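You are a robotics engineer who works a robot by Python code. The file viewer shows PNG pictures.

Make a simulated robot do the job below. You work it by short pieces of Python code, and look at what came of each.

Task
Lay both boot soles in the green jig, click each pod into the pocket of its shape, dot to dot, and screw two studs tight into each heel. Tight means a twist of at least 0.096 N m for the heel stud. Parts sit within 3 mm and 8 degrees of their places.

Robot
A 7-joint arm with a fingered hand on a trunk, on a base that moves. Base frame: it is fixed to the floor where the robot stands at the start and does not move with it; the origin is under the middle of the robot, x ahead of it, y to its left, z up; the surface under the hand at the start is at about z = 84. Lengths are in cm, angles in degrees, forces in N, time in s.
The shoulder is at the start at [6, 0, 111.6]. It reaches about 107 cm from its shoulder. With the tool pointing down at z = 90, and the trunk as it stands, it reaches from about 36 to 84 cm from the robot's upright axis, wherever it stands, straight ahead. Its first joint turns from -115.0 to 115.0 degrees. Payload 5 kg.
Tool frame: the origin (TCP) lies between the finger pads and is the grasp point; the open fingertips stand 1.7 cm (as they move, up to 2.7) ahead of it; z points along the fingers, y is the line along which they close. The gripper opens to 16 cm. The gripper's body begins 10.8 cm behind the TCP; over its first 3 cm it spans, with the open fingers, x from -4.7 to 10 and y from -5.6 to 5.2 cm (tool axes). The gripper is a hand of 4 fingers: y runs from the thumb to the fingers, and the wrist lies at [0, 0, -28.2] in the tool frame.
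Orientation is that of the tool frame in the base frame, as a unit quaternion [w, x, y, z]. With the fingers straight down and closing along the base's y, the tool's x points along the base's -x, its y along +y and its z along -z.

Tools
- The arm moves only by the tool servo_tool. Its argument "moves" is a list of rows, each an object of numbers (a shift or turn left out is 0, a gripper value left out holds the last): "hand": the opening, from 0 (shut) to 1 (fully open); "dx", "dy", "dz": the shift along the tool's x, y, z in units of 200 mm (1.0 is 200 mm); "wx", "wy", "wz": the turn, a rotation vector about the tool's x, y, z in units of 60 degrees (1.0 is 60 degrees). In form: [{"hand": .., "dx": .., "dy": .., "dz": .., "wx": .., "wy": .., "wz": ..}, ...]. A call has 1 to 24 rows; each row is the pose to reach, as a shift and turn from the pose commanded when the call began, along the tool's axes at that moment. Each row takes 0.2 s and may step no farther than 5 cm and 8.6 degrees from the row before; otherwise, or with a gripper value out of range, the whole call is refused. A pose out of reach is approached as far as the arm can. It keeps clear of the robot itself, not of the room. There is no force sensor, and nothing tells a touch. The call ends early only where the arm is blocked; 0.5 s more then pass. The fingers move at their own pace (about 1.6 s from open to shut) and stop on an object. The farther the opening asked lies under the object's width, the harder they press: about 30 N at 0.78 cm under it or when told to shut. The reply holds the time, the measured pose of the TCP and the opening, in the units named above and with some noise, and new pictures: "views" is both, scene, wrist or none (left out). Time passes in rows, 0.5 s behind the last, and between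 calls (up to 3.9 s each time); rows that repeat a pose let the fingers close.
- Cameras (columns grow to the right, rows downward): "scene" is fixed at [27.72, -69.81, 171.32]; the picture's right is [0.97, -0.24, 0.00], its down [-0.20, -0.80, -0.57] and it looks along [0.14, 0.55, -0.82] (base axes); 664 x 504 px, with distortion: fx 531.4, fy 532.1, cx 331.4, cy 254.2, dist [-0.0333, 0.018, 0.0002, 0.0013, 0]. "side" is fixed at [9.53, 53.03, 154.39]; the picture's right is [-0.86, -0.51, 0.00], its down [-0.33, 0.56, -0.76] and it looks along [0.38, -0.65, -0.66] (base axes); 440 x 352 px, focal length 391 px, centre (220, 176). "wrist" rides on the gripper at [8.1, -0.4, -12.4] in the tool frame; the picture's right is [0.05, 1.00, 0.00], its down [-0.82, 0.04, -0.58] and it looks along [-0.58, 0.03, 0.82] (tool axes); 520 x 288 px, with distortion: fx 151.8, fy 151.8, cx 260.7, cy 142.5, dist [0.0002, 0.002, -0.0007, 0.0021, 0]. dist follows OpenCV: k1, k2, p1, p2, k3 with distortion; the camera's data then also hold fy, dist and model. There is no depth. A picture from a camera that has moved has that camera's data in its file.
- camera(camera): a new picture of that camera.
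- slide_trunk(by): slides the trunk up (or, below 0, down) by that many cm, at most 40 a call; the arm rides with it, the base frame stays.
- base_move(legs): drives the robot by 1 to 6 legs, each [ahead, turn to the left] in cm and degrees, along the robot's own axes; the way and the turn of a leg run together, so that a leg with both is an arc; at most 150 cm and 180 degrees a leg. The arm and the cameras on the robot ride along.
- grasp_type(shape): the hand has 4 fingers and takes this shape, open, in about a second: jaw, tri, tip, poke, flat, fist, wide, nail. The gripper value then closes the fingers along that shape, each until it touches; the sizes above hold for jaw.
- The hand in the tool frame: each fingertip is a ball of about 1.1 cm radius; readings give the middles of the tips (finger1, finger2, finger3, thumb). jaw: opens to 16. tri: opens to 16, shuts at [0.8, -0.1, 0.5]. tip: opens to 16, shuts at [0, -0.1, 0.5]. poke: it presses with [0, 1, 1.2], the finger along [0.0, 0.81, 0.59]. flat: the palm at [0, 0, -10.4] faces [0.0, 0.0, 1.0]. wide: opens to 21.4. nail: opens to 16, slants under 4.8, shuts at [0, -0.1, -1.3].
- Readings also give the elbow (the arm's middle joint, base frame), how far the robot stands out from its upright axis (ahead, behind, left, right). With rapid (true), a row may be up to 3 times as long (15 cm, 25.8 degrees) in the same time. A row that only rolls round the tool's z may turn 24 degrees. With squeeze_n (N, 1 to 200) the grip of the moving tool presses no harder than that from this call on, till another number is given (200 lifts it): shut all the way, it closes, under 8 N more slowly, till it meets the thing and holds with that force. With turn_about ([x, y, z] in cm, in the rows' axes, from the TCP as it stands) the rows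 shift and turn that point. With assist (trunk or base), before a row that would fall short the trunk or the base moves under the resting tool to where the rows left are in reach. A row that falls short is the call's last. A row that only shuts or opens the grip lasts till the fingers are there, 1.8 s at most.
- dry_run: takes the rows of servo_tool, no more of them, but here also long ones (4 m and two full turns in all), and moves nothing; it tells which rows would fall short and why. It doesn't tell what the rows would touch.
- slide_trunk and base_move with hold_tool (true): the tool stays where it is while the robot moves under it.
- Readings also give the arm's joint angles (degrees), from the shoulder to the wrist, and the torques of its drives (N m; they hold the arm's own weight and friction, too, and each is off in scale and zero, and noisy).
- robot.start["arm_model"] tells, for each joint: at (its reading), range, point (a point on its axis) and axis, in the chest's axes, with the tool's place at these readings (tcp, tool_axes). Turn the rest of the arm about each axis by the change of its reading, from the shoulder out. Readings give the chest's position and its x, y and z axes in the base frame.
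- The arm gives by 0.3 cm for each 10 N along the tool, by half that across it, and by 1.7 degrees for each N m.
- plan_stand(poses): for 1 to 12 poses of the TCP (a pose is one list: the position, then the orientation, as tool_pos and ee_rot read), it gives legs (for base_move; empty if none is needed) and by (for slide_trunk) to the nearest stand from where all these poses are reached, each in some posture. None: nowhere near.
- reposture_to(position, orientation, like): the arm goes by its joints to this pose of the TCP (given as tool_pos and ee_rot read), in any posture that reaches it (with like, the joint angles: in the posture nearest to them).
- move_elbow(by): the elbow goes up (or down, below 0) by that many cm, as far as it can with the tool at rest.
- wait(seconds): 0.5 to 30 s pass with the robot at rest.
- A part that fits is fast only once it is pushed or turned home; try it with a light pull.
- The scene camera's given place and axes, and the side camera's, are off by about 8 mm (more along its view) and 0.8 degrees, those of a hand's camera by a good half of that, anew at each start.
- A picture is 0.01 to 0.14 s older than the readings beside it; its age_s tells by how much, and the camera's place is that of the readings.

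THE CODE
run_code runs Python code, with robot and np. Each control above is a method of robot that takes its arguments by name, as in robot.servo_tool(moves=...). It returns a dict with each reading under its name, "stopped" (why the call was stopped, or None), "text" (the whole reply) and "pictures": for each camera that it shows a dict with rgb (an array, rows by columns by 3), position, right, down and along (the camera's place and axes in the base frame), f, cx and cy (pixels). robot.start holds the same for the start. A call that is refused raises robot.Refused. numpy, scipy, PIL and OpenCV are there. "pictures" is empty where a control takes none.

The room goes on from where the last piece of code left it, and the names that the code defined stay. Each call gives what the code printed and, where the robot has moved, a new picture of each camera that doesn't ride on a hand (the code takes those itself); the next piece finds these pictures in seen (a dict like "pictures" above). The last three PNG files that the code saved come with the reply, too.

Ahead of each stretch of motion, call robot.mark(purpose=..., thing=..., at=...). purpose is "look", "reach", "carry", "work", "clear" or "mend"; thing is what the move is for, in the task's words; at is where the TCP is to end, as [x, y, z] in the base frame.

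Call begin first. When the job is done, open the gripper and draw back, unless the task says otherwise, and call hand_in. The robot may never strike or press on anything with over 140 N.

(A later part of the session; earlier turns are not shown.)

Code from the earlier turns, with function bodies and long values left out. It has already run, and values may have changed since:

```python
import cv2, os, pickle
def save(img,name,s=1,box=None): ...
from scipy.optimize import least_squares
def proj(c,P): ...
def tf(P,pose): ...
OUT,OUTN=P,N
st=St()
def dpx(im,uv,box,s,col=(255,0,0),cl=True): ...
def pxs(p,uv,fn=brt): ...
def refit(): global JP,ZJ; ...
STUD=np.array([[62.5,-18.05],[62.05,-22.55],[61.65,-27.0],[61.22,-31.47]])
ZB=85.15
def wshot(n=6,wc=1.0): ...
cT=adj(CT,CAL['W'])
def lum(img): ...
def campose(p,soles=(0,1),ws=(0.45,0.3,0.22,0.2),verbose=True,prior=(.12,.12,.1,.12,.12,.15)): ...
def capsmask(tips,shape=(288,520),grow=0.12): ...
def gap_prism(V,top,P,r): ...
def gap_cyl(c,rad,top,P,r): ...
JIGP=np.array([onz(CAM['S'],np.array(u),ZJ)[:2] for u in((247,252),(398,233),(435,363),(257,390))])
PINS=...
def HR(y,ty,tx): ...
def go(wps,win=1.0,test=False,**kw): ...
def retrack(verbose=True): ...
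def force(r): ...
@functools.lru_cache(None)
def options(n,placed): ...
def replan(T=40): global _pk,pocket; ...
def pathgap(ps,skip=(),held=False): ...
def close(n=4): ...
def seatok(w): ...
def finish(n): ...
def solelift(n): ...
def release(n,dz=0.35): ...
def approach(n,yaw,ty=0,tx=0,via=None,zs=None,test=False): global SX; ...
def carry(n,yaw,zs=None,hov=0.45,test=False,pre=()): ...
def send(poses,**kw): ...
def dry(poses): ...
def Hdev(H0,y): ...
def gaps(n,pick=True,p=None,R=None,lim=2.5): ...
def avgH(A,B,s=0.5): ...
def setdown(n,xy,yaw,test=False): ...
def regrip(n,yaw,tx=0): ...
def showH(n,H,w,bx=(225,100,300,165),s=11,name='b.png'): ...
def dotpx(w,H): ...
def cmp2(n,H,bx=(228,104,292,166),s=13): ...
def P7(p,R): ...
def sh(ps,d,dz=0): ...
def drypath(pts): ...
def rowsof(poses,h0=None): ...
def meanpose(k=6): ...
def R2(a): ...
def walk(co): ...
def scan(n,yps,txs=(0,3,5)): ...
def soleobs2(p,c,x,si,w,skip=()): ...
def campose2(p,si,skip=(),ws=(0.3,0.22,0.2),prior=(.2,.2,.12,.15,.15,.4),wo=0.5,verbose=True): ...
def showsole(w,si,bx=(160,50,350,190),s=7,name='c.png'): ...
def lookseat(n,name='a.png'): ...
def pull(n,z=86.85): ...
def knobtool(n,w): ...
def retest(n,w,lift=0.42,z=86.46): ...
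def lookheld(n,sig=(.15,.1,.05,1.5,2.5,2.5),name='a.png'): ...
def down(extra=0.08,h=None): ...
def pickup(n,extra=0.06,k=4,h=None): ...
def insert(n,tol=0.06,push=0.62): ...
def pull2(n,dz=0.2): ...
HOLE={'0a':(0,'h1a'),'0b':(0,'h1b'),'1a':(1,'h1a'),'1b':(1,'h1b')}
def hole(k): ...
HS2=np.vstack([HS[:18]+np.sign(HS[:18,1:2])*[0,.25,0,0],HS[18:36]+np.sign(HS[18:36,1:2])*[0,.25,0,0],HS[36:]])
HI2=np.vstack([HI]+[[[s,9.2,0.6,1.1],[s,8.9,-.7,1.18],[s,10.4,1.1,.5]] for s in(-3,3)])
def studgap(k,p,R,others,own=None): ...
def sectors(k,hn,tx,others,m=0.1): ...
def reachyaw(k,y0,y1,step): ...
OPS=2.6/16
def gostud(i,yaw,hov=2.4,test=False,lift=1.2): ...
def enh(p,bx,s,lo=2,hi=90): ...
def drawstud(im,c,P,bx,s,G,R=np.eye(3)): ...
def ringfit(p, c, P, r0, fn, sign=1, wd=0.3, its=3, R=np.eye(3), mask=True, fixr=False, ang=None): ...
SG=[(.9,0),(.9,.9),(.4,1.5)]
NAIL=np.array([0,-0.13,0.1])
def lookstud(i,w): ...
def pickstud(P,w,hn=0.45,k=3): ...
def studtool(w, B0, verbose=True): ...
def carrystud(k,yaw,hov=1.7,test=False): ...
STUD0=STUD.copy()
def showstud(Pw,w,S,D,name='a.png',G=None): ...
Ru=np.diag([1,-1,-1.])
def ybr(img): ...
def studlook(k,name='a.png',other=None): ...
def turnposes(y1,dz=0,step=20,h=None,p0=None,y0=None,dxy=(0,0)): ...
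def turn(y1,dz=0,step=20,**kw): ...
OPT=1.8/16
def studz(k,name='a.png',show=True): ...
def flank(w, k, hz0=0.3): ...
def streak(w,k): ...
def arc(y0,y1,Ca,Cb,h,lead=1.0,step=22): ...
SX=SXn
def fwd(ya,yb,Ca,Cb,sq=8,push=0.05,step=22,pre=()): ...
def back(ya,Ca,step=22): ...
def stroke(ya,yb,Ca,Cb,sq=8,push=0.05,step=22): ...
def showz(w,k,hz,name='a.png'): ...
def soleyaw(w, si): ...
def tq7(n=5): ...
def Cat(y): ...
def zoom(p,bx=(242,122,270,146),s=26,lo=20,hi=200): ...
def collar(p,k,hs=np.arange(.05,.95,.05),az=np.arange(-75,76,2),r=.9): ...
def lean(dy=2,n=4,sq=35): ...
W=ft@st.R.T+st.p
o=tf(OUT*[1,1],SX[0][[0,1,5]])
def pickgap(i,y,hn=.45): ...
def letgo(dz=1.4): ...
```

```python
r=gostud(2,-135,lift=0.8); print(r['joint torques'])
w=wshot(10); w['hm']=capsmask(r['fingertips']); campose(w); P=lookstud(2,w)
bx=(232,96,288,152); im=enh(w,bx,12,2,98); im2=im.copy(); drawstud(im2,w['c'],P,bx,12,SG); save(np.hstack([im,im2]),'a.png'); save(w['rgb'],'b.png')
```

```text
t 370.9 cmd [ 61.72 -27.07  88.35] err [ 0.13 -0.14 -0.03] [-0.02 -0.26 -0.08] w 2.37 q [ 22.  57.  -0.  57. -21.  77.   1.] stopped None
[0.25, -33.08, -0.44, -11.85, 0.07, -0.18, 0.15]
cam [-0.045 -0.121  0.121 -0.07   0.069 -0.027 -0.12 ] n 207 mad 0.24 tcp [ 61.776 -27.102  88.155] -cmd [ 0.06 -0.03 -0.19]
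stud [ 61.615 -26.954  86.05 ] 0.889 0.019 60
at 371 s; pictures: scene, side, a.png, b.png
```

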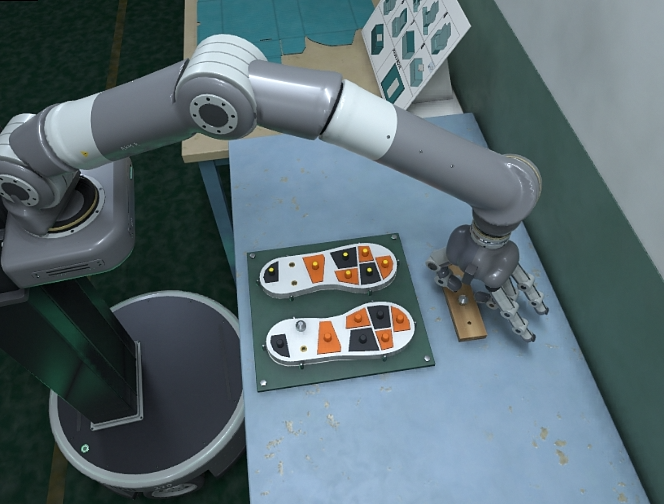

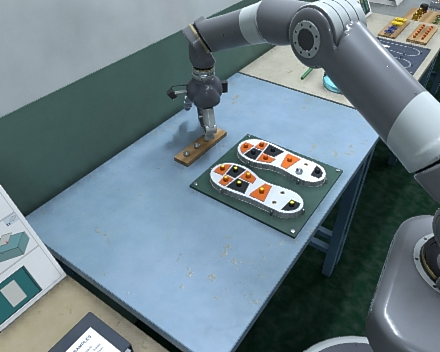

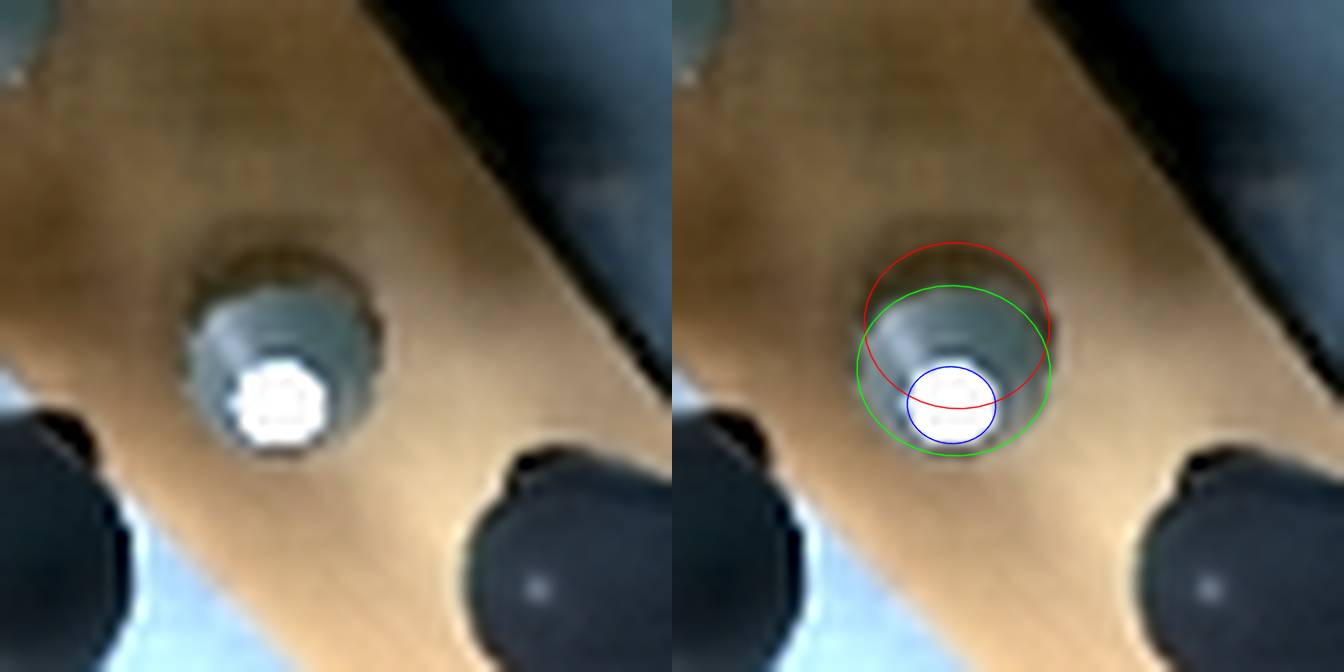

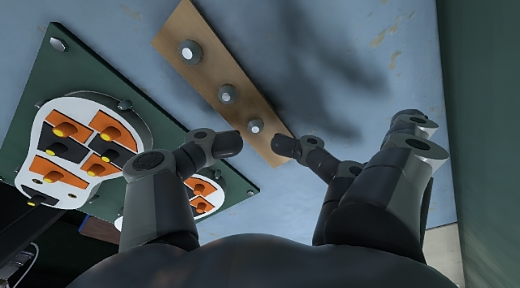

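```python
w=pickstud(P,w,hn=0.42)
B0=w['tR'].T@(P-w['tp']); print('B0',B0)
st.B=studtool(w,np.array([0.1,-0.15,0.55])); print(st.B)
bx=(236,112,276,152); im=enh(w,bx,16,2,98); im2=im.copy(); drawstud(im2,cT,st.B,bx,16,SG,Ru); save(np.hstack([im,im2]),'a.png')
```

```text
dv [-0.07   0.057 -2.485]
t 372.0 cmd [ 61.65 -27.01  85.87] err [ 0.16 -0.23 -0.07] [-0.02 -0.26 -0.18] w 2.37 q [ 22.  59.  -0.  58. -20.  74.   2.] stopped None
t 373.9 cmd [ 61.65 -27.01  85.87] err [ 0.15 -0.24 -0.02] [-0.02 -0.26 -0.18] w 0.9 q [ 22.  59.  -0.  58. -20.  74.   2.] stopped None
[[3.03, 10.52, 0.02], [-0.02, 1.45, -1.13], [-2.99, 10.53, -0.02], [0.01, -1.89, -1.39]] [0.07, -33.18, -0.41, -11.91, -0.03, -0.12, 0.12]
cam [-0.037 -0.008  0.052 -0.128  0.054 -0.06  -0.198] n 141 mad 0.25 tcp [ 61.69  -27.06   85.767] -cmd [ 0.04 -0.05 -0.1 ]
B0 [ 0.021 -0.13   0.617]
top [ 0.057 -0.106 -0.95 ] 0.015
[ 0.057 -0.106  0.55 ]
at 374 s; pictures: scene, side, a.png
```

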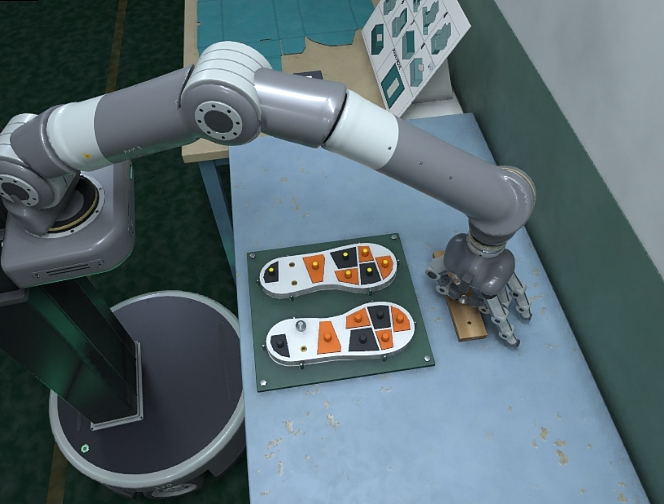

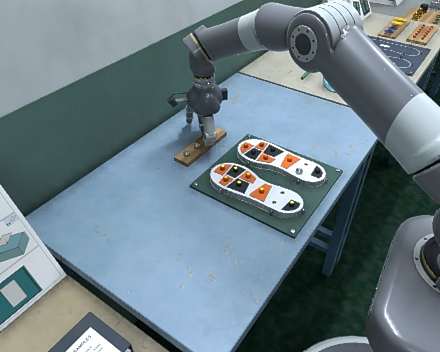

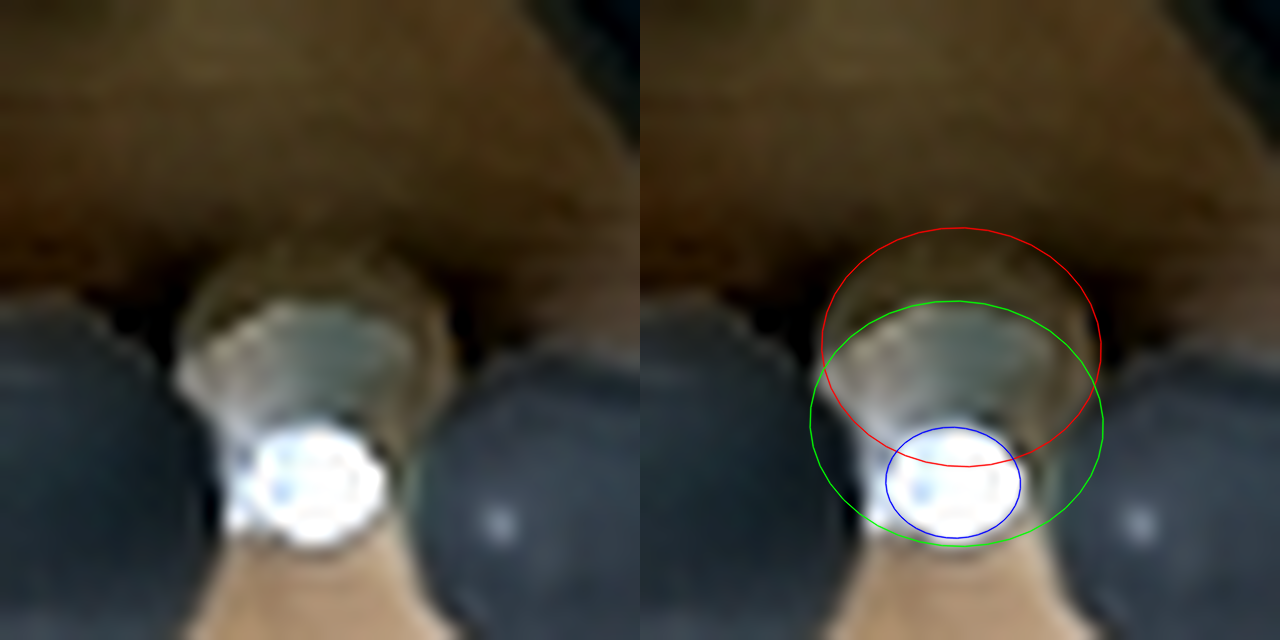

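```python
st.B=np.array([0.015,-0.112,0.62]); STUD[2]=[200,200]
print(np.array(SX).round(3)); h_old={k:hole(k) for k in HOLE}
SXo=[np.array(s).copy() for s in SX]
SX,S,D=retrack(); print(np.array(SX).round(3)); print({k:(hole(k).round(2),(hole(k)-h_old[k]).round(2)) for k in HOLE})
carrystud(k='1a',yaw=-212,test=True); None
```

```text
[[ 39.672 -14.775  86.364   0.      0.     -4.66 ]
 [ 38.624 -28.429  86.35    0.      0.     -4.719]]
sole 0 [ 39.686 -14.77   -4.813] moved [ 0.01  0.01 -0.15] vs jig [-0.09  0.01  0.07] n 400 0.15
sole 1 [ 38.68  -28.517  -5.602] moved [ 0.06 -0.09 -0.88] vs jig [ 0.16 -0.   -0.81] n 400 0.15
[[ 39.686 -14.77   86.364   0.      0.     -4.813]
 [ 38.68  -28.517  86.35    0.      0.     -5.602]]
{'0a': (array([ 32.55, -12.14,  86.36]), array([0.02, 0.02, 0.  ])), '0b': (array([ 32.22, -16.29,  86.36]), array([0.01, 0.02, 0.  ])), '1a': (array([ 31.19, -29.82,  86.35]), array([0.04, 0.03, 0.  ])), '1b': (array([ 31.61, -25.67,  86.35]), array([0.1 , 0.02, 0.  ]))}
15 {} every row is in reach
at 374 s; pictures: scene, side
```

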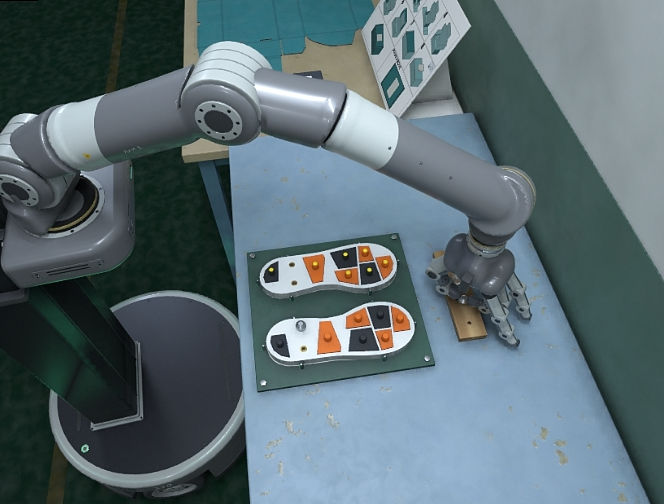

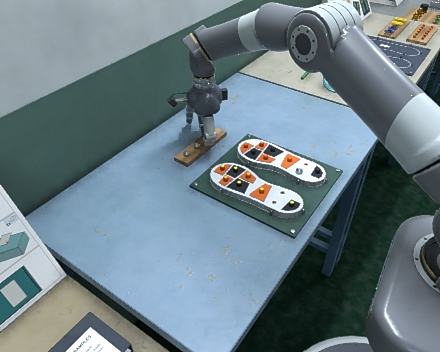

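```python
k='1a'; st.HO=np.zeros(3); r=carrystud(k,-212)
w=wshot(10); w['hm']=capsmask(r['fingertips']); campose2(w,1); st.w=w
a0=np.degrees(np.arctan2(w['tR'][1,0],w['tR'][0,0]))
bx=(232,104,280,152); im=enh(w,bx,14,2,95); im2=im.copy(); drawstud(im2,cT,st.B,bx,14,SG,Ru); t=np.linspace(0,2*np.pi,40); dpx(im2,proj(w['c'],hole(k)+.575*np.c_[np.cos(t),np.sin(t),0*t]),bx,14,(255,255,0)); save(np.hstack([im,im2]),'a.png')
print('stud from hole',(w['tp']+w['tR']@st.B-hole(k)).round(3))
```

```text
t 377.3 cmd [ 31.12 -29.91  88.67] err [0.23 0.02 0.07] [ 0.36  0.02 -0.16] w 0.81 q [ 23.  26. -19. 117.   1.  46.  60.] stopped None
[[3.09, 10.02, 0.2], [-0.04, 1.35, -1.2], [-3.0, 10.82, -0.17], [0.04, -1.88, -1.35]] [-0.23, -19.9, -2.55, -9.24, -0.14, -0.05, 0.16]
cam2 [ 0.027 -0.017  0.031  0.051 -0.065  0.422 -0.035 -0.169] n 164 100 mad 0.09 0.22 tcp [ 31.256 -29.786  88.687] -cmd [0.14 0.12 0.02]
stud from hole [0.14  0.12  1.717]
at 377 s; pictures: scene, side, a.png
```

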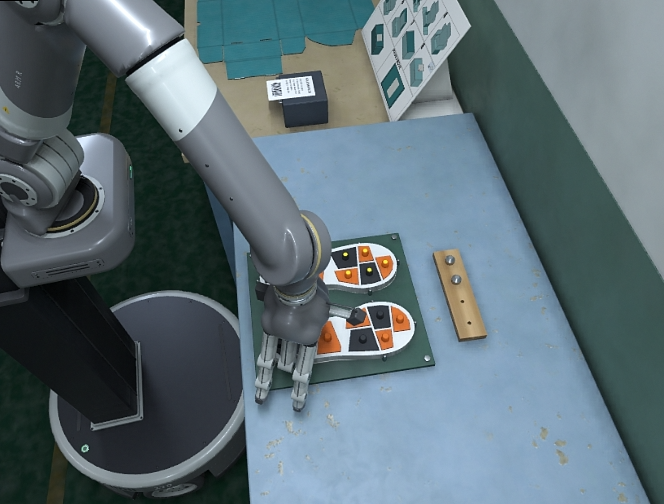

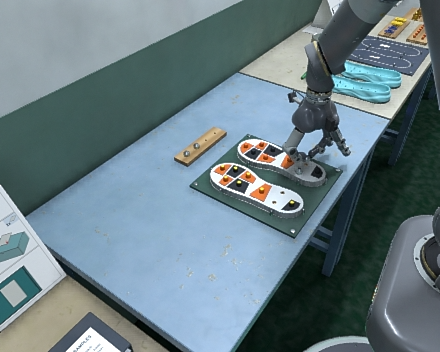

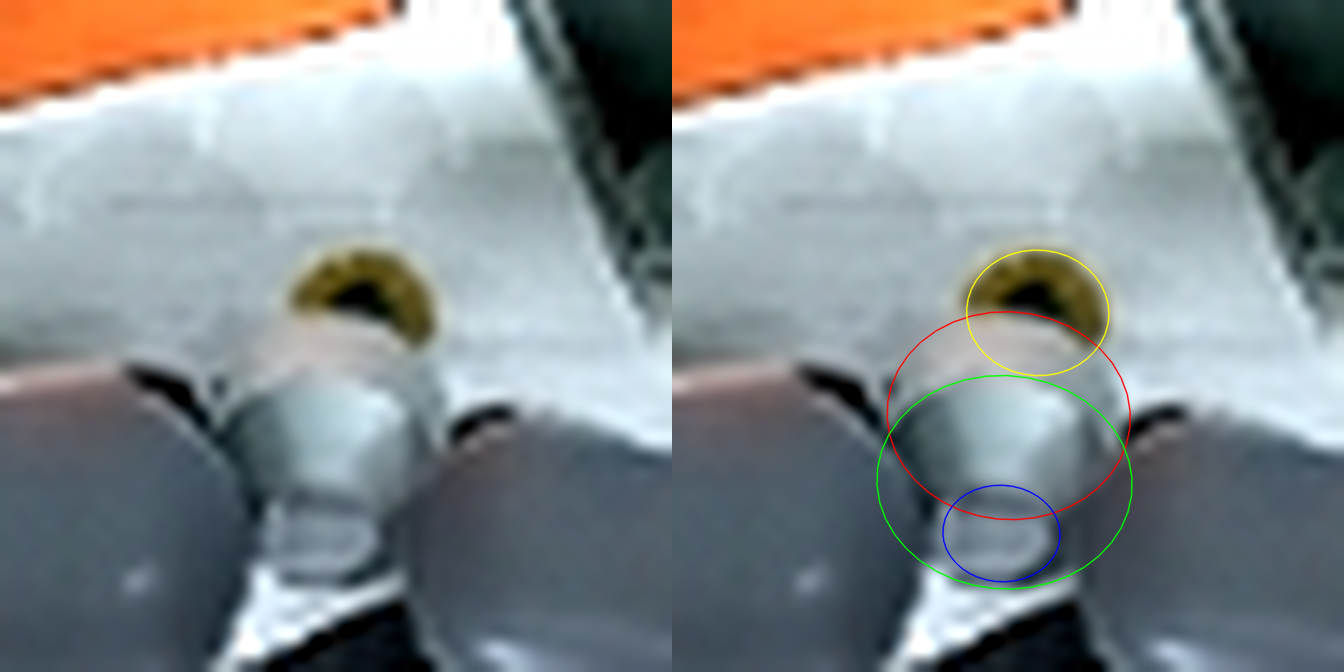

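```python
def insertfit(w,k):
    a0=np.degrees(np.arctan2(w['tR'][1,0],w['tR'][0,0]))
    Pc,r_,m_,n_=ringfit(w,w['c'],hole(k),.57,ybr,1,.2,mask=False,fixr=True,ang=a0+np.arange(-70,71,5)); print('insert',(Pc-hole(k)).round(3),round(r_,3),round(m_,3),n_); return Pc
Pc=insertfit(w,k)
for B in ([-0.02,-0.15,0.62],):
    bx=(240,118,272,150); im=enh(w,bx,21,2,95); im2=im.copy(); drawstud(im2,cT,np.array(B),bx,21,SG,Ru); dpx(im2,proj(w['c'],Pc+.575*np.c_[np.cos(t),np.sin(t),0*t]),bx,21,(255,255,0)); save(np.hstack([im,im2]),'a.png')
```

```text
insert [0.015 0.028 0.   ] 0.57 0.002 29
at 377 s; pictures: a.png
```

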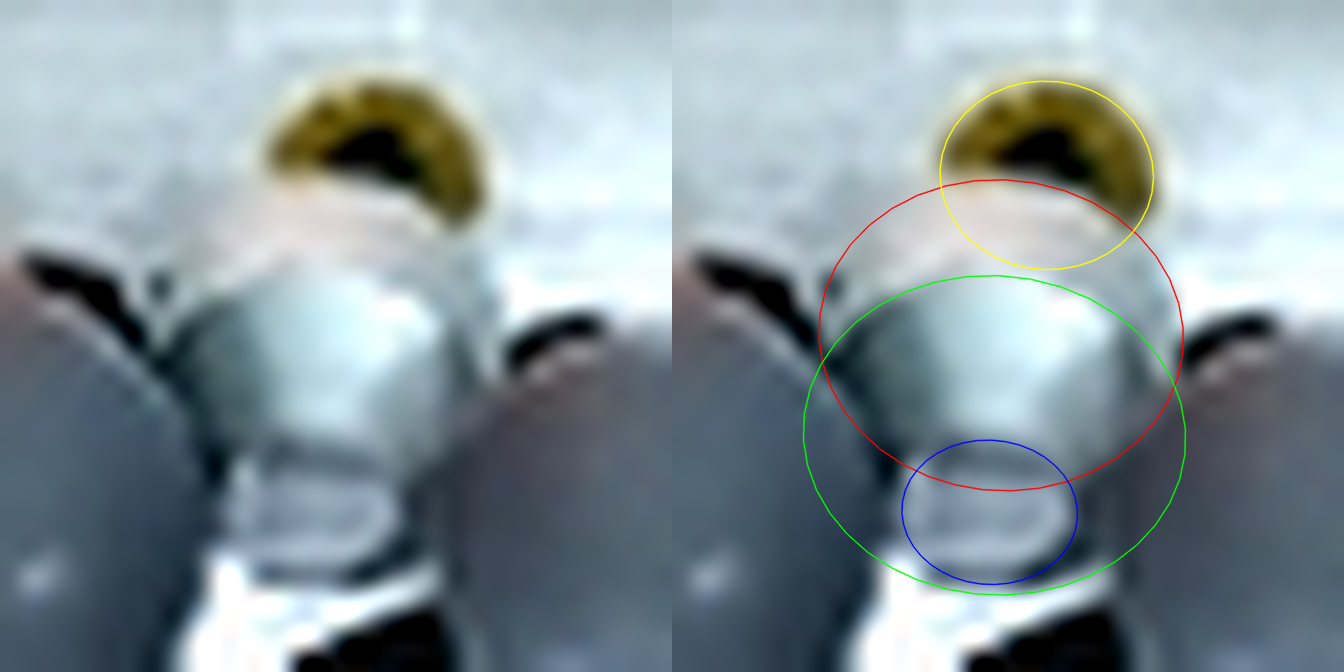

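```python
st.B=np.array([0.0,-0.15,0.62]); st.HO=Pc-hole(k)
def lower(k,w,h,v=0.6):
    dv=hole(k)+st.HO+[0,0,h]-(w['tp']+w['tR']@st.B); print('dv',dv.round(3)); p1=st.p+dv
    r=go([(np.r_[p1[:2],st.p[2]+.35*dv[2]],None,None,v),(p1,None,None,v)],win=0.6); print('F',round(force(r),1),r['joint torques']); return r
r=lower(k,w,0.85); w=studlook(k)
```

```text
dv [-0.132 -0.132 -0.867]
t 378.2 cmd [ 30.98 -30.04  87.8 ] err [ 0.2 -0.1 -0.1] [ 0.28  0.16 -0.05] w 0.81 q [ 24.  27. -19. 117.   2.  45.  59.] stopped None
F -1.1 [-0.28, -21.0, -2.43, -8.57, 0.03, -0.13, 0.14]
cam2 [-0.055 -0.054  0.002  0.121 -0.078  0.272 -0.048 -0.193] n 164 95 mad 0.1 0.23 tcp [ 31.165 -30.009  87.749] -cmd [ 0.18  0.03 -0.05]
stud (as gripped) from hole [ 0.041 -0.091  0.779]
at 378 s; pictures: scene, side, a.png
```

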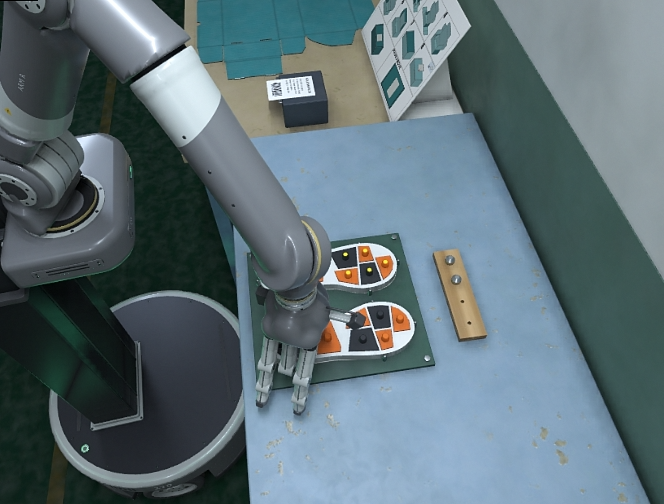

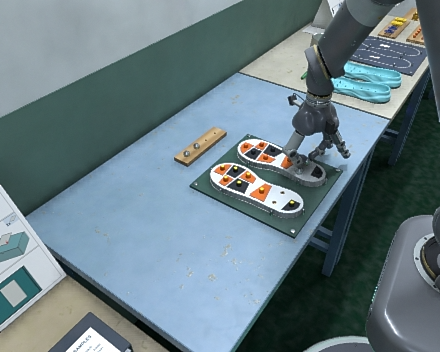

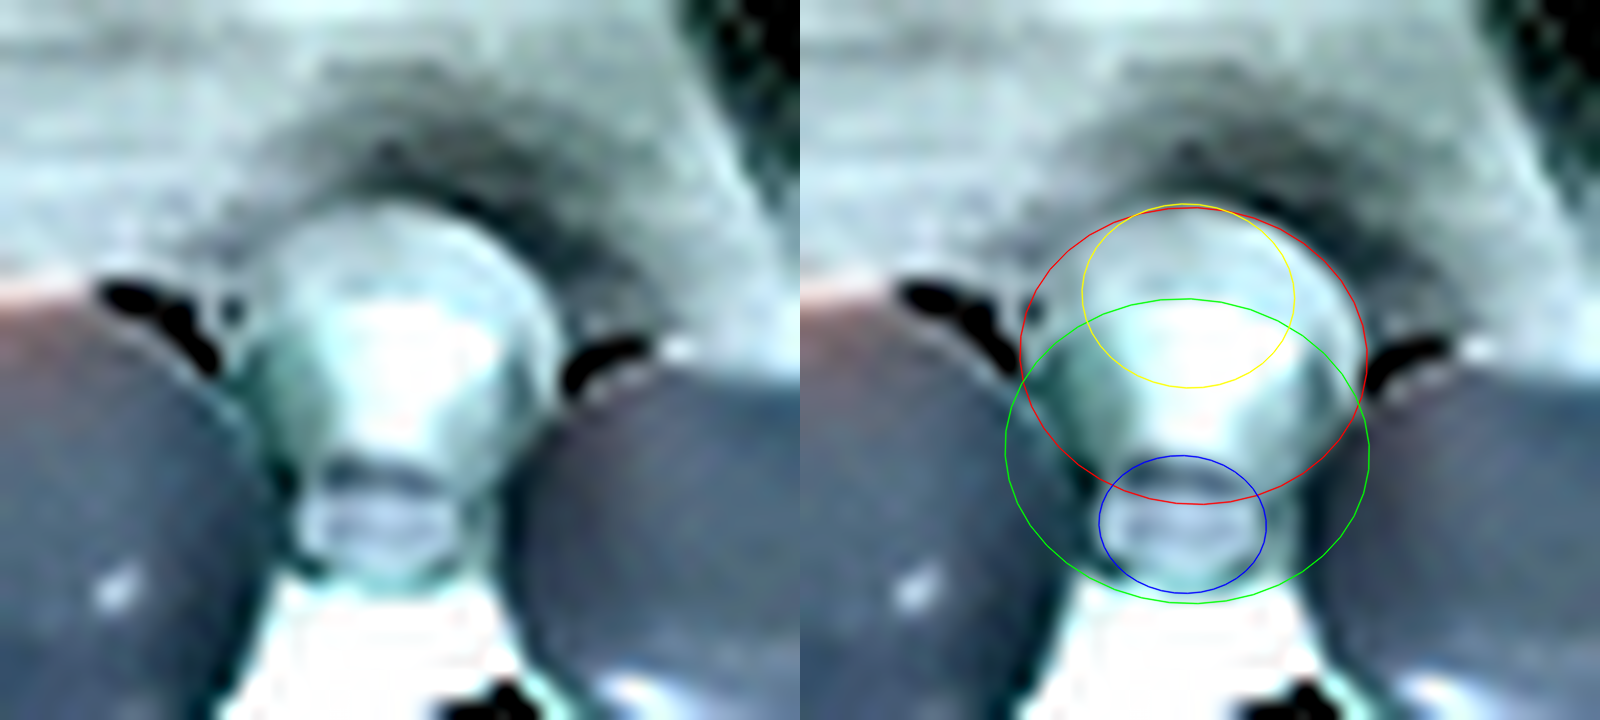

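```python
st.B=np.array([0.03,-0.15,0.62]); st.tq0=(st.tq0+np.array(st.r['joint torques']))/2
p1=st.p+[-0.04,0.06,-0.58]
r=go([(np.r_[p1[:2],st.p[2]-.2],None,None,.3),(p1,None,None,.3)],win=0.5); print('F',round(force(r),1),r['joint torques']); w=studlook(k)
```

```text
t 379.0 cmd [ 30.94 -29.98  87.22] err [ 0.11 -0.09  0.27] [ 0.22 -0.06 -0.16] w 0.92 q [ 24.  27. -18. 118.   3.  44.  59.] stopped None
F 9.2 [0.64, -16.63, -1.76, -5.9, -0.06, 0.06, 0.06]
cam2 [-0.044 -0.056 -0.103  0.137 -0.057  0.292 -0.023 -0.216] n 162 95 mad 0.11 0.22 tcp [ 31.128 -29.936  87.409] -cmd [0.18 0.04 0.19]
stud (as gripped) from hole [ 0.031 -0.035  0.439]
at 379 s; pictures: scene, side, a.png
```

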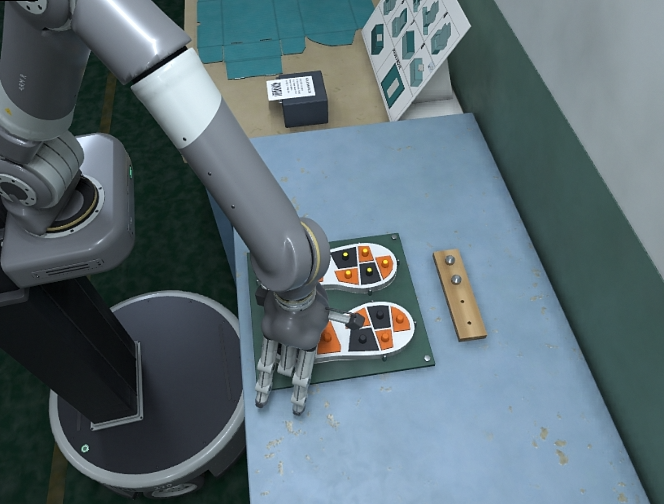

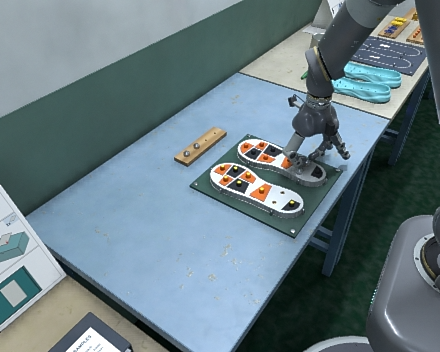

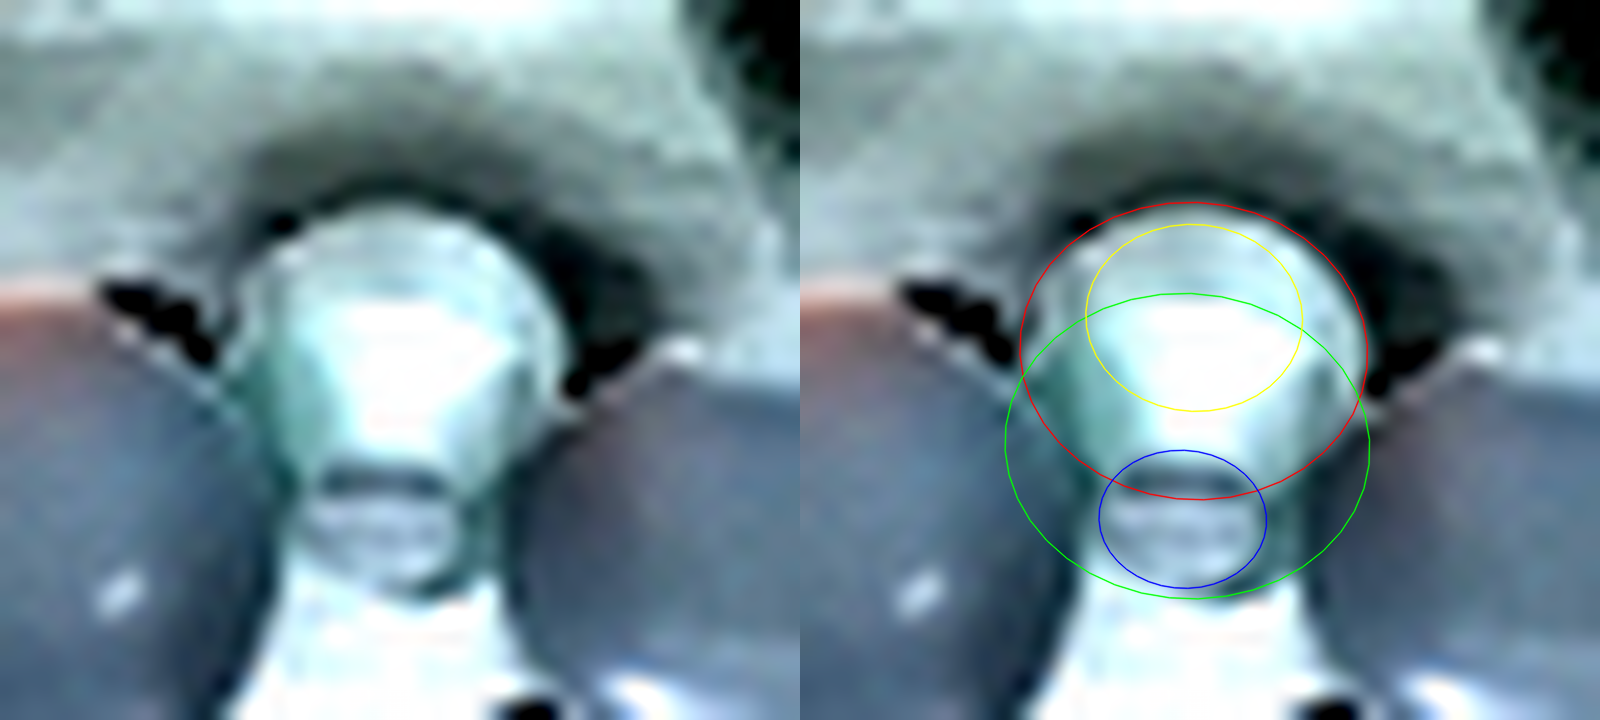

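```python
Bn=np.array([0.05,-0.04,0.1]); st.turned=0
robot.mark(purpose='work',thing='heel stud',at=[float(a) for a in st.p])
C0=st.p+st.R@Bn; ps=arc(-212,-332,C0,C0-[0,0,.02],0.0,1.0,15); print(dry(ps))
r=send(ps,rapid=True); st.yaw=-332; st.turned+=120; print('F',round(force(r),1),r['joint torques'],r['fingertips']); w=studlook(k); print('hole in tool',(w['tR'].T@(hole(k)+st.HO-w['tp'])).round(3))
```

```text
every row is in reach
t 381.2 cmd [ 31.03 -29.91  87.2 ] err [ 0.14 -0.01  0.13] [ 0.06 -0.22  0.02] w 0.96 q [ -0.  35. -48. 118.  25.  51. 157.] stopped None
F 7.2 [0.13, -16.86, -5.9, -6.96, -0.1, -0.03, 0.13] [[3.09, 10.02, 0.2], [-0.04, 1.35, -1.2], [-3.0, 10.82, -0.17], [0.04, -1.88, -1.35]]
cam2 [ 0.164  0.06  -0.022  0.05   0.115  0.056 -0.014 -0.132] n 216 106 mad 0.09 0.23 tcp [ 31.067 -29.69   87.315] -cmd [0.03 0.22 0.11]
stud (as gripped) from hole [-0.092 -0.045  0.345]
hole in tool [-0.071 -0.154  0.965]
at 381 s; pictures: scene, side, a.png
```

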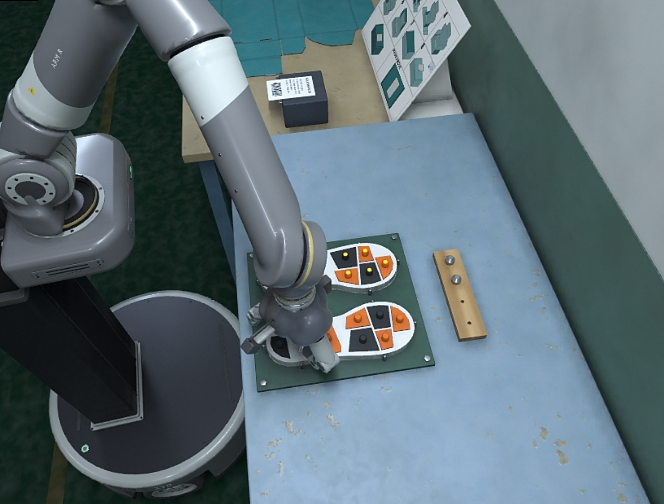

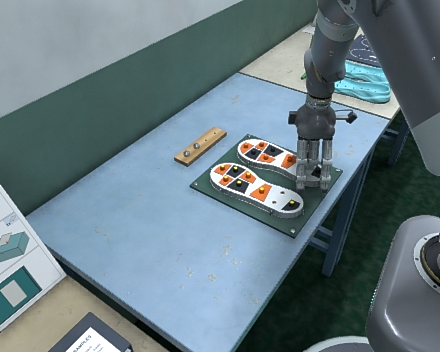

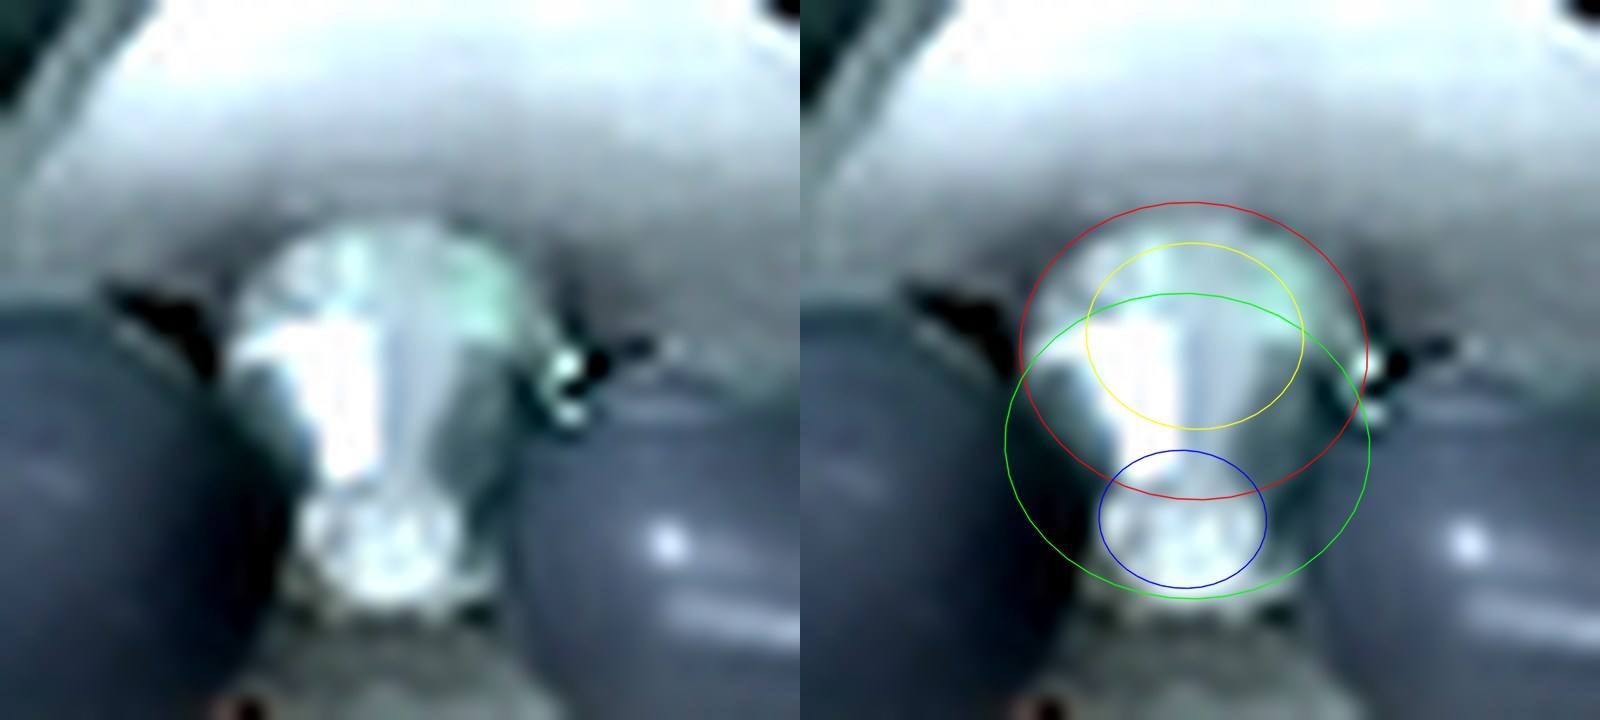

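```python
Ca=np.r_[C0[:2]+[0,.02],87.27]; Cb=np.r_[C0[:2]+[.04,.03],87.27]
for i in range(2):
    r=stroke(-212,-332,Ca,Cb,sq=8,push=0.05)
w=studz(k,show=False); print(streak(w,k)); save(zoom(w,hi=200),'a.png')
```

```text
t 386.1 cmd [ 31.07 -29.88  87.32] err [ 0.12  0.01 -0.05] [-0.08 -0.14 -0.23] w 0.97 q [ -1.  35. -49. 118.  26.  51. 157.] stopped None
turned 240 F 2.2 [[3.0, 9.69, 0.43], [-0.1, 1.49, -1.09], [-2.99, 10.18, 0.25], [0.01, -1.79, -1.46]] [1.23, -18.81, -7.81, -7.56, -0.35, -0.31, 0.11]
t 391.0 cmd [ 31.07 -29.88  87.32] err [ 0.1  -0.04 -0.02] [ 0.11 -0.44 -0.46] w 0.85 q [ -0.  35. -48. 118.  25.  51. 157.] stopped None
turned 360 F 2.9 [[2.98, 9.78, 0.45], [0.0, 1.52, -1.1], [-3.04, 10.85, -0.16], [0.01, -1.79, -1.46]] [-0.27, -18.24, -6.08, -8.48, 0.36, -0.3, 0.09]
cam2 [ 0.201 -0.014  0.166  0.122  0.095  0.057 -0.022 -0.12 ] n 219 106 mad 0.09 0.22 tcp [ 31.102 -29.724  87.321] -cmd [0.03 0.16 0.  ]
hole in tool [-0.056 -0.108  0.971]
(np.float64(0.853), np.float64(0.26))
at 391 s; pictures: scene, side, a.png
```

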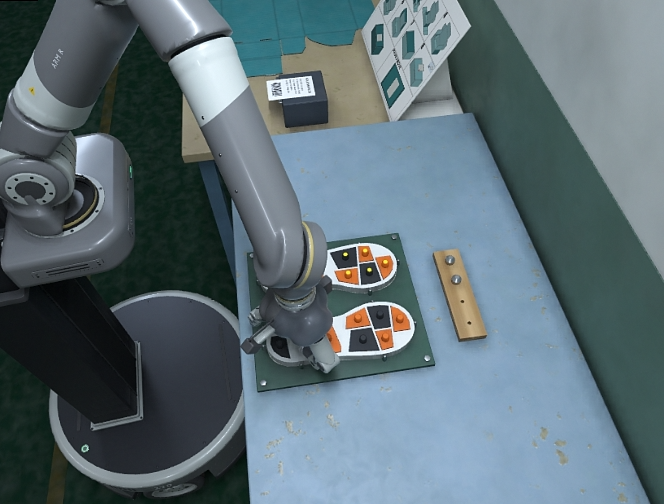

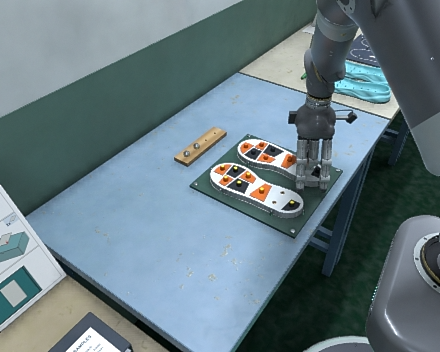

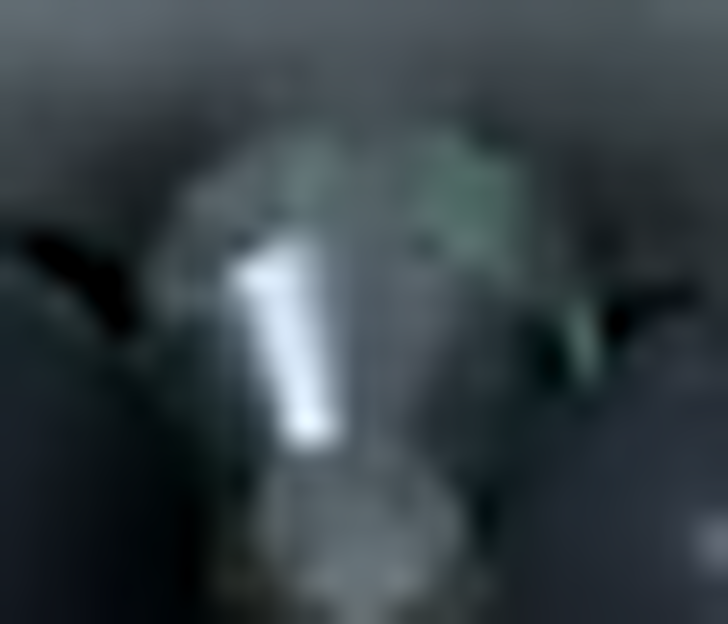

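```python
def glint(w,k):
    Hk=hole(k)+st.HO; d=w['c']['C']-Hk; a0=np.arctan2(d[1],d[0]); hs=np.arange(0.2,2.6,.02); best=None
    for da in np.radians(np.arange(-60,61,3)):
        V=[]
        for s in(-8,-4,0,4,8):
            a=a0+da+np.radians(s); V.append(pxs(w,proj(w['c'],Hk+.65*np.array([np.cos(a),np.sin(a),0])+hs[:,None]*[0,0,1]),lum))
        v=np.mean(V,0)
        if best is None or v.sum()>best[0]: best=(v.sum(),da)
    # pixel-based: centroid of the glint, laid onto the cone's middle radius
    u=proj(w['c'],(Hk+[0,0,1.3])[None])[0]; x0,y0=int(u[0])-8,int(u[1])-10
    a=cv2.resize(w['img'][y0:y0+18,x0:x0+17].mean(2).astype(np.float32),None,fx=8,fy=8,interpolation=cv2.INTER_CUBIC)
    m=a>(a.max()+np.median(a))/2; n,lab,stt,cen=cv2.connectedComponentsWithStats(m.astype(np.uint8)); j=lab.flat[np.argmax(a)]
    ys,xs=np.nonzero(lab==j); out=[]
    for sel,r_,z_ in((ys>=ys.max()-1,.4,1.5),(ys<=ys.min()+1,.9,.9)):
        uv=np.array([(xs[sel].mean()+.5)/8-.5+x0,(ys[sel].mean()+.5)/8-.5+y0])
        s=least_squares(lambda y:proj(w['c'],(Hk+[r_*np.cos(a0+y[0]),r_*np.sin(a0+y[0]),z_+y[1]])[None])[0]-uv,[0,0.2]); out.append(s.x[1])
    return np.round(out,3),round(float(np.mean(out)),3)
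print(glint(w,k))
for i in range(4):
    dz=-0.02*(i+1); r=stroke(-212,-332,Ca+[0,0,dz],Cb+[0,0,dz],sq=8,push=0.05)
w1=w; w=studz(k,show=False); print(glint(w,k)); save(np.hstack([zoom(w1,hi=200),zoom(w,hi=200)]),'a.png')
```

```text
(array([0.238, 0.288]), 0.263)
t 395.7 cmd [ 31.07 -29.88  87.3 ] err [ 0.17 -0.05  0.06] [-0.06 -0.25 -0.57] w 0.9 q [ -1.  36. -48. 118.  26.  51. 157.] stopped None
turned 480 F 1.5 [[2.96, 9.56, 0.4], [-0.07, 1.44, -1.2], [-2.94, 9.97, 0.3], [-0.04, -1.88, -1.39]] [1.3, -18.34, -7.66, -8.94, -0.32, -0.68, 0.06]
t 400.5 cmd [ 31.07 -29.88  87.28] err [ 0.28 -0.08 -0.09] [-0.   -0.47 -0.71] w 0.93 q [ -0.  35. -48. 118.  26.  51. 157.] stopped None
turned 600 F 2.2 [[3.02, 9.87, 0.34], [-0.07, 1.44, -1.2], [-3.12, 9.79, 0.29], [0.01, -1.77, -1.46]] [1.13, -18.25, -8.23, -8.28, -0.39, -0.5, 0.12]
t 405.4 cmd [ 31.07 -29.88  87.26] err [ 0.25 -0.07 -0.08] [ 0.28 -0.17 -0.34] w 0.93 q [  0.  35. -47. 118.  25.  51. 158.] stopped None
turned 720 F 1.0 [[2.99, 9.51, 0.38], [-0.07, 1.44, -1.2], [-2.95, 10.6, 0.03], [0.01, -1.77, -1.46]] [0.53, -19.43, -6.29, -8.27, -0.17, -0.13, 0.11]
t 410.3 cmd [ 31.07 -29.88  87.24] err [ 0.05 -0.03 -0.11] [ 0.31 -0.28  0.02] w 0.94 q [  0.  35. -47. 118.  25.  51. 157.] stopped None
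turned 840 F 1.0 [[2.99, 10.42, 0.11], [-0.07, 1.44, -1.2], [-3.04, 10.06, 0.23], [0.01, -1.77, -1.46]] [0.09, -19.35, -7.09, -8.07, -0.07, -0.36, 0.17]
cam2 [ 0.127  0.166  0.133  0.014 -0.194  0.779 -0.035 -0.1  ] n 218 105 mad 0.1 0.26 tcp [ 31.212 -29.72   87.144] -cmd [ 0.14  0.16 -0.1 ]
hole in tool [ 0.043 -0.065  0.793]
(array([0.082, 0.151]), 0.116)
at 410 s; pictures: scene, side, a.png
```

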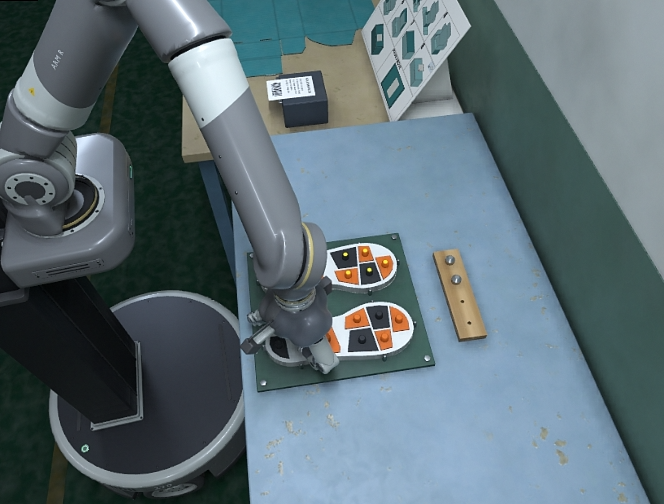

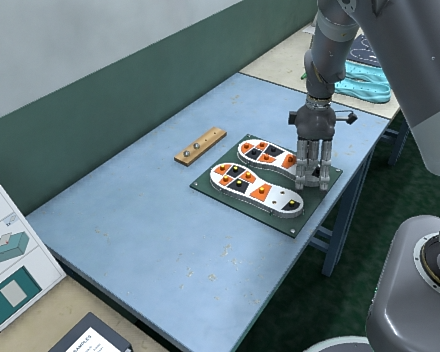

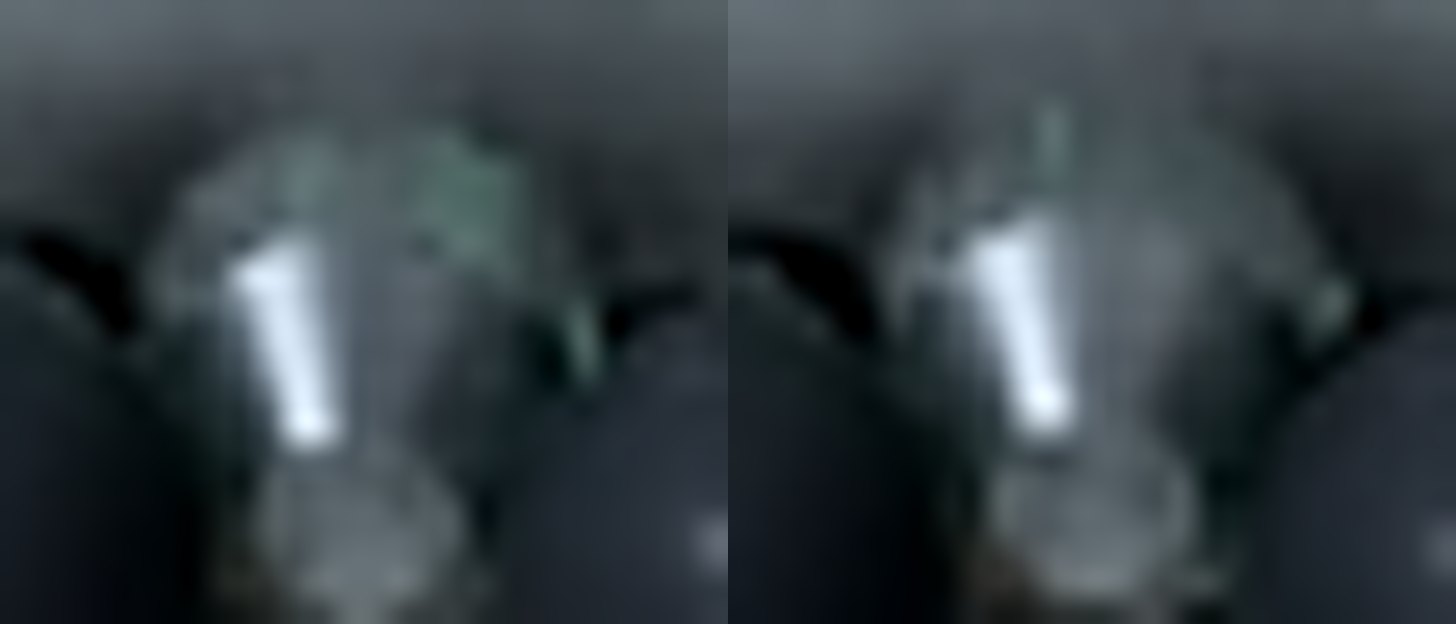

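```python
for i in range(4):
    dz=-0.06; r=stroke(-212,-332,Ca+[0,0,dz],Cb+[0,0,dz],sq=8,push=0.05)
w1=w; w=studz(k,show=False); print(glint(w,k)); save(np.hstack([zoom(w1,hi=200),zoom(w,hi=200)]),'a.png')
```

```text
t 415.2 cmd [ 31.07 -29.88  87.26] err [ 0.03 -0.1   0.05] [ 0.19 -0.31  0.02] w 0.85 q [  0.  35. -48. 118.  25.  51. 157.] stopped None
turned 960 F 2.6 [[3.01, 9.46, 0.55], [0.01, 1.48, -1.11], [-2.98, 10.81, -0.08], [0.02, -1.8, -1.25]] [0.03, -18.37, -6.55, -8.41, -0.1, 0.06, 0.15]
t 420.0 cmd [ 31.07 -29.88  87.26] err [ 0.07 -0.01 -0.02] [ 0.14 -0.56 -0.34] w 0.79 q [  0.  35. -47. 118.  25.  50. 157.] stopped None
turned 1080 F 3.0 [[2.96, 9.59, 0.37], [-0.09, 1.38, -1.12], [-3.03, 9.54, 0.46], [-0.07, -1.93, -1.4]] [0.18, -18.46, -6.37, -8.01, -0.15, 0.15, 0.12]
t 424.9 cmd [ 31.07 -29.88  87.26] err [ 0.2   0.11 -0.07] [ 0.06 -0.22 -0.46] w 0.78 q [  0.  35. -47. 118.  24.  50. 158.] stopped None
turned 1200 F 2.4 [[2.98, 9.55, 0.52], [-0.09, 1.38, -1.12], [-2.98, 9.52, 0.49], [-0.07, -1.93, -1.4]] [1.57, -18.39, -7.59, -8.22, -0.43, -0.5, 0.14]
t 430.0 cmd [ 31.07 -29.88  87.26] err [ 0.18 -0.03 -0.12] [-0.06 -0.25 -0.59] w 0.84 q [  0.  35. -47. 118.  24.  50. 158.] stopped None
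turned 1320 F 3.1 [[2.98, 9.55, 0.52], [-0.07, 1.5, -1.05], [-2.96, 9.43, 0.33], [-0.07, -1.93, -1.4]] [0.15, -18.56, -7.04, -7.54, -0.29, -0.19, 0.12]
cam2 [ 0.199  0.01   0.026 -0.005 -0.115  0.551 -0.037 -0.13 ] n 219 106 mad 0.09 0.2 tcp [ 31.171 -29.722  87.158] -cmd [ 0.1   0.16 -0.1 ]
hole in tool [ 0.003 -0.078  0.807]
(array([-0.025,  0.008]), -0.008)
at 430 s; pictures: scene, side, a.png
```

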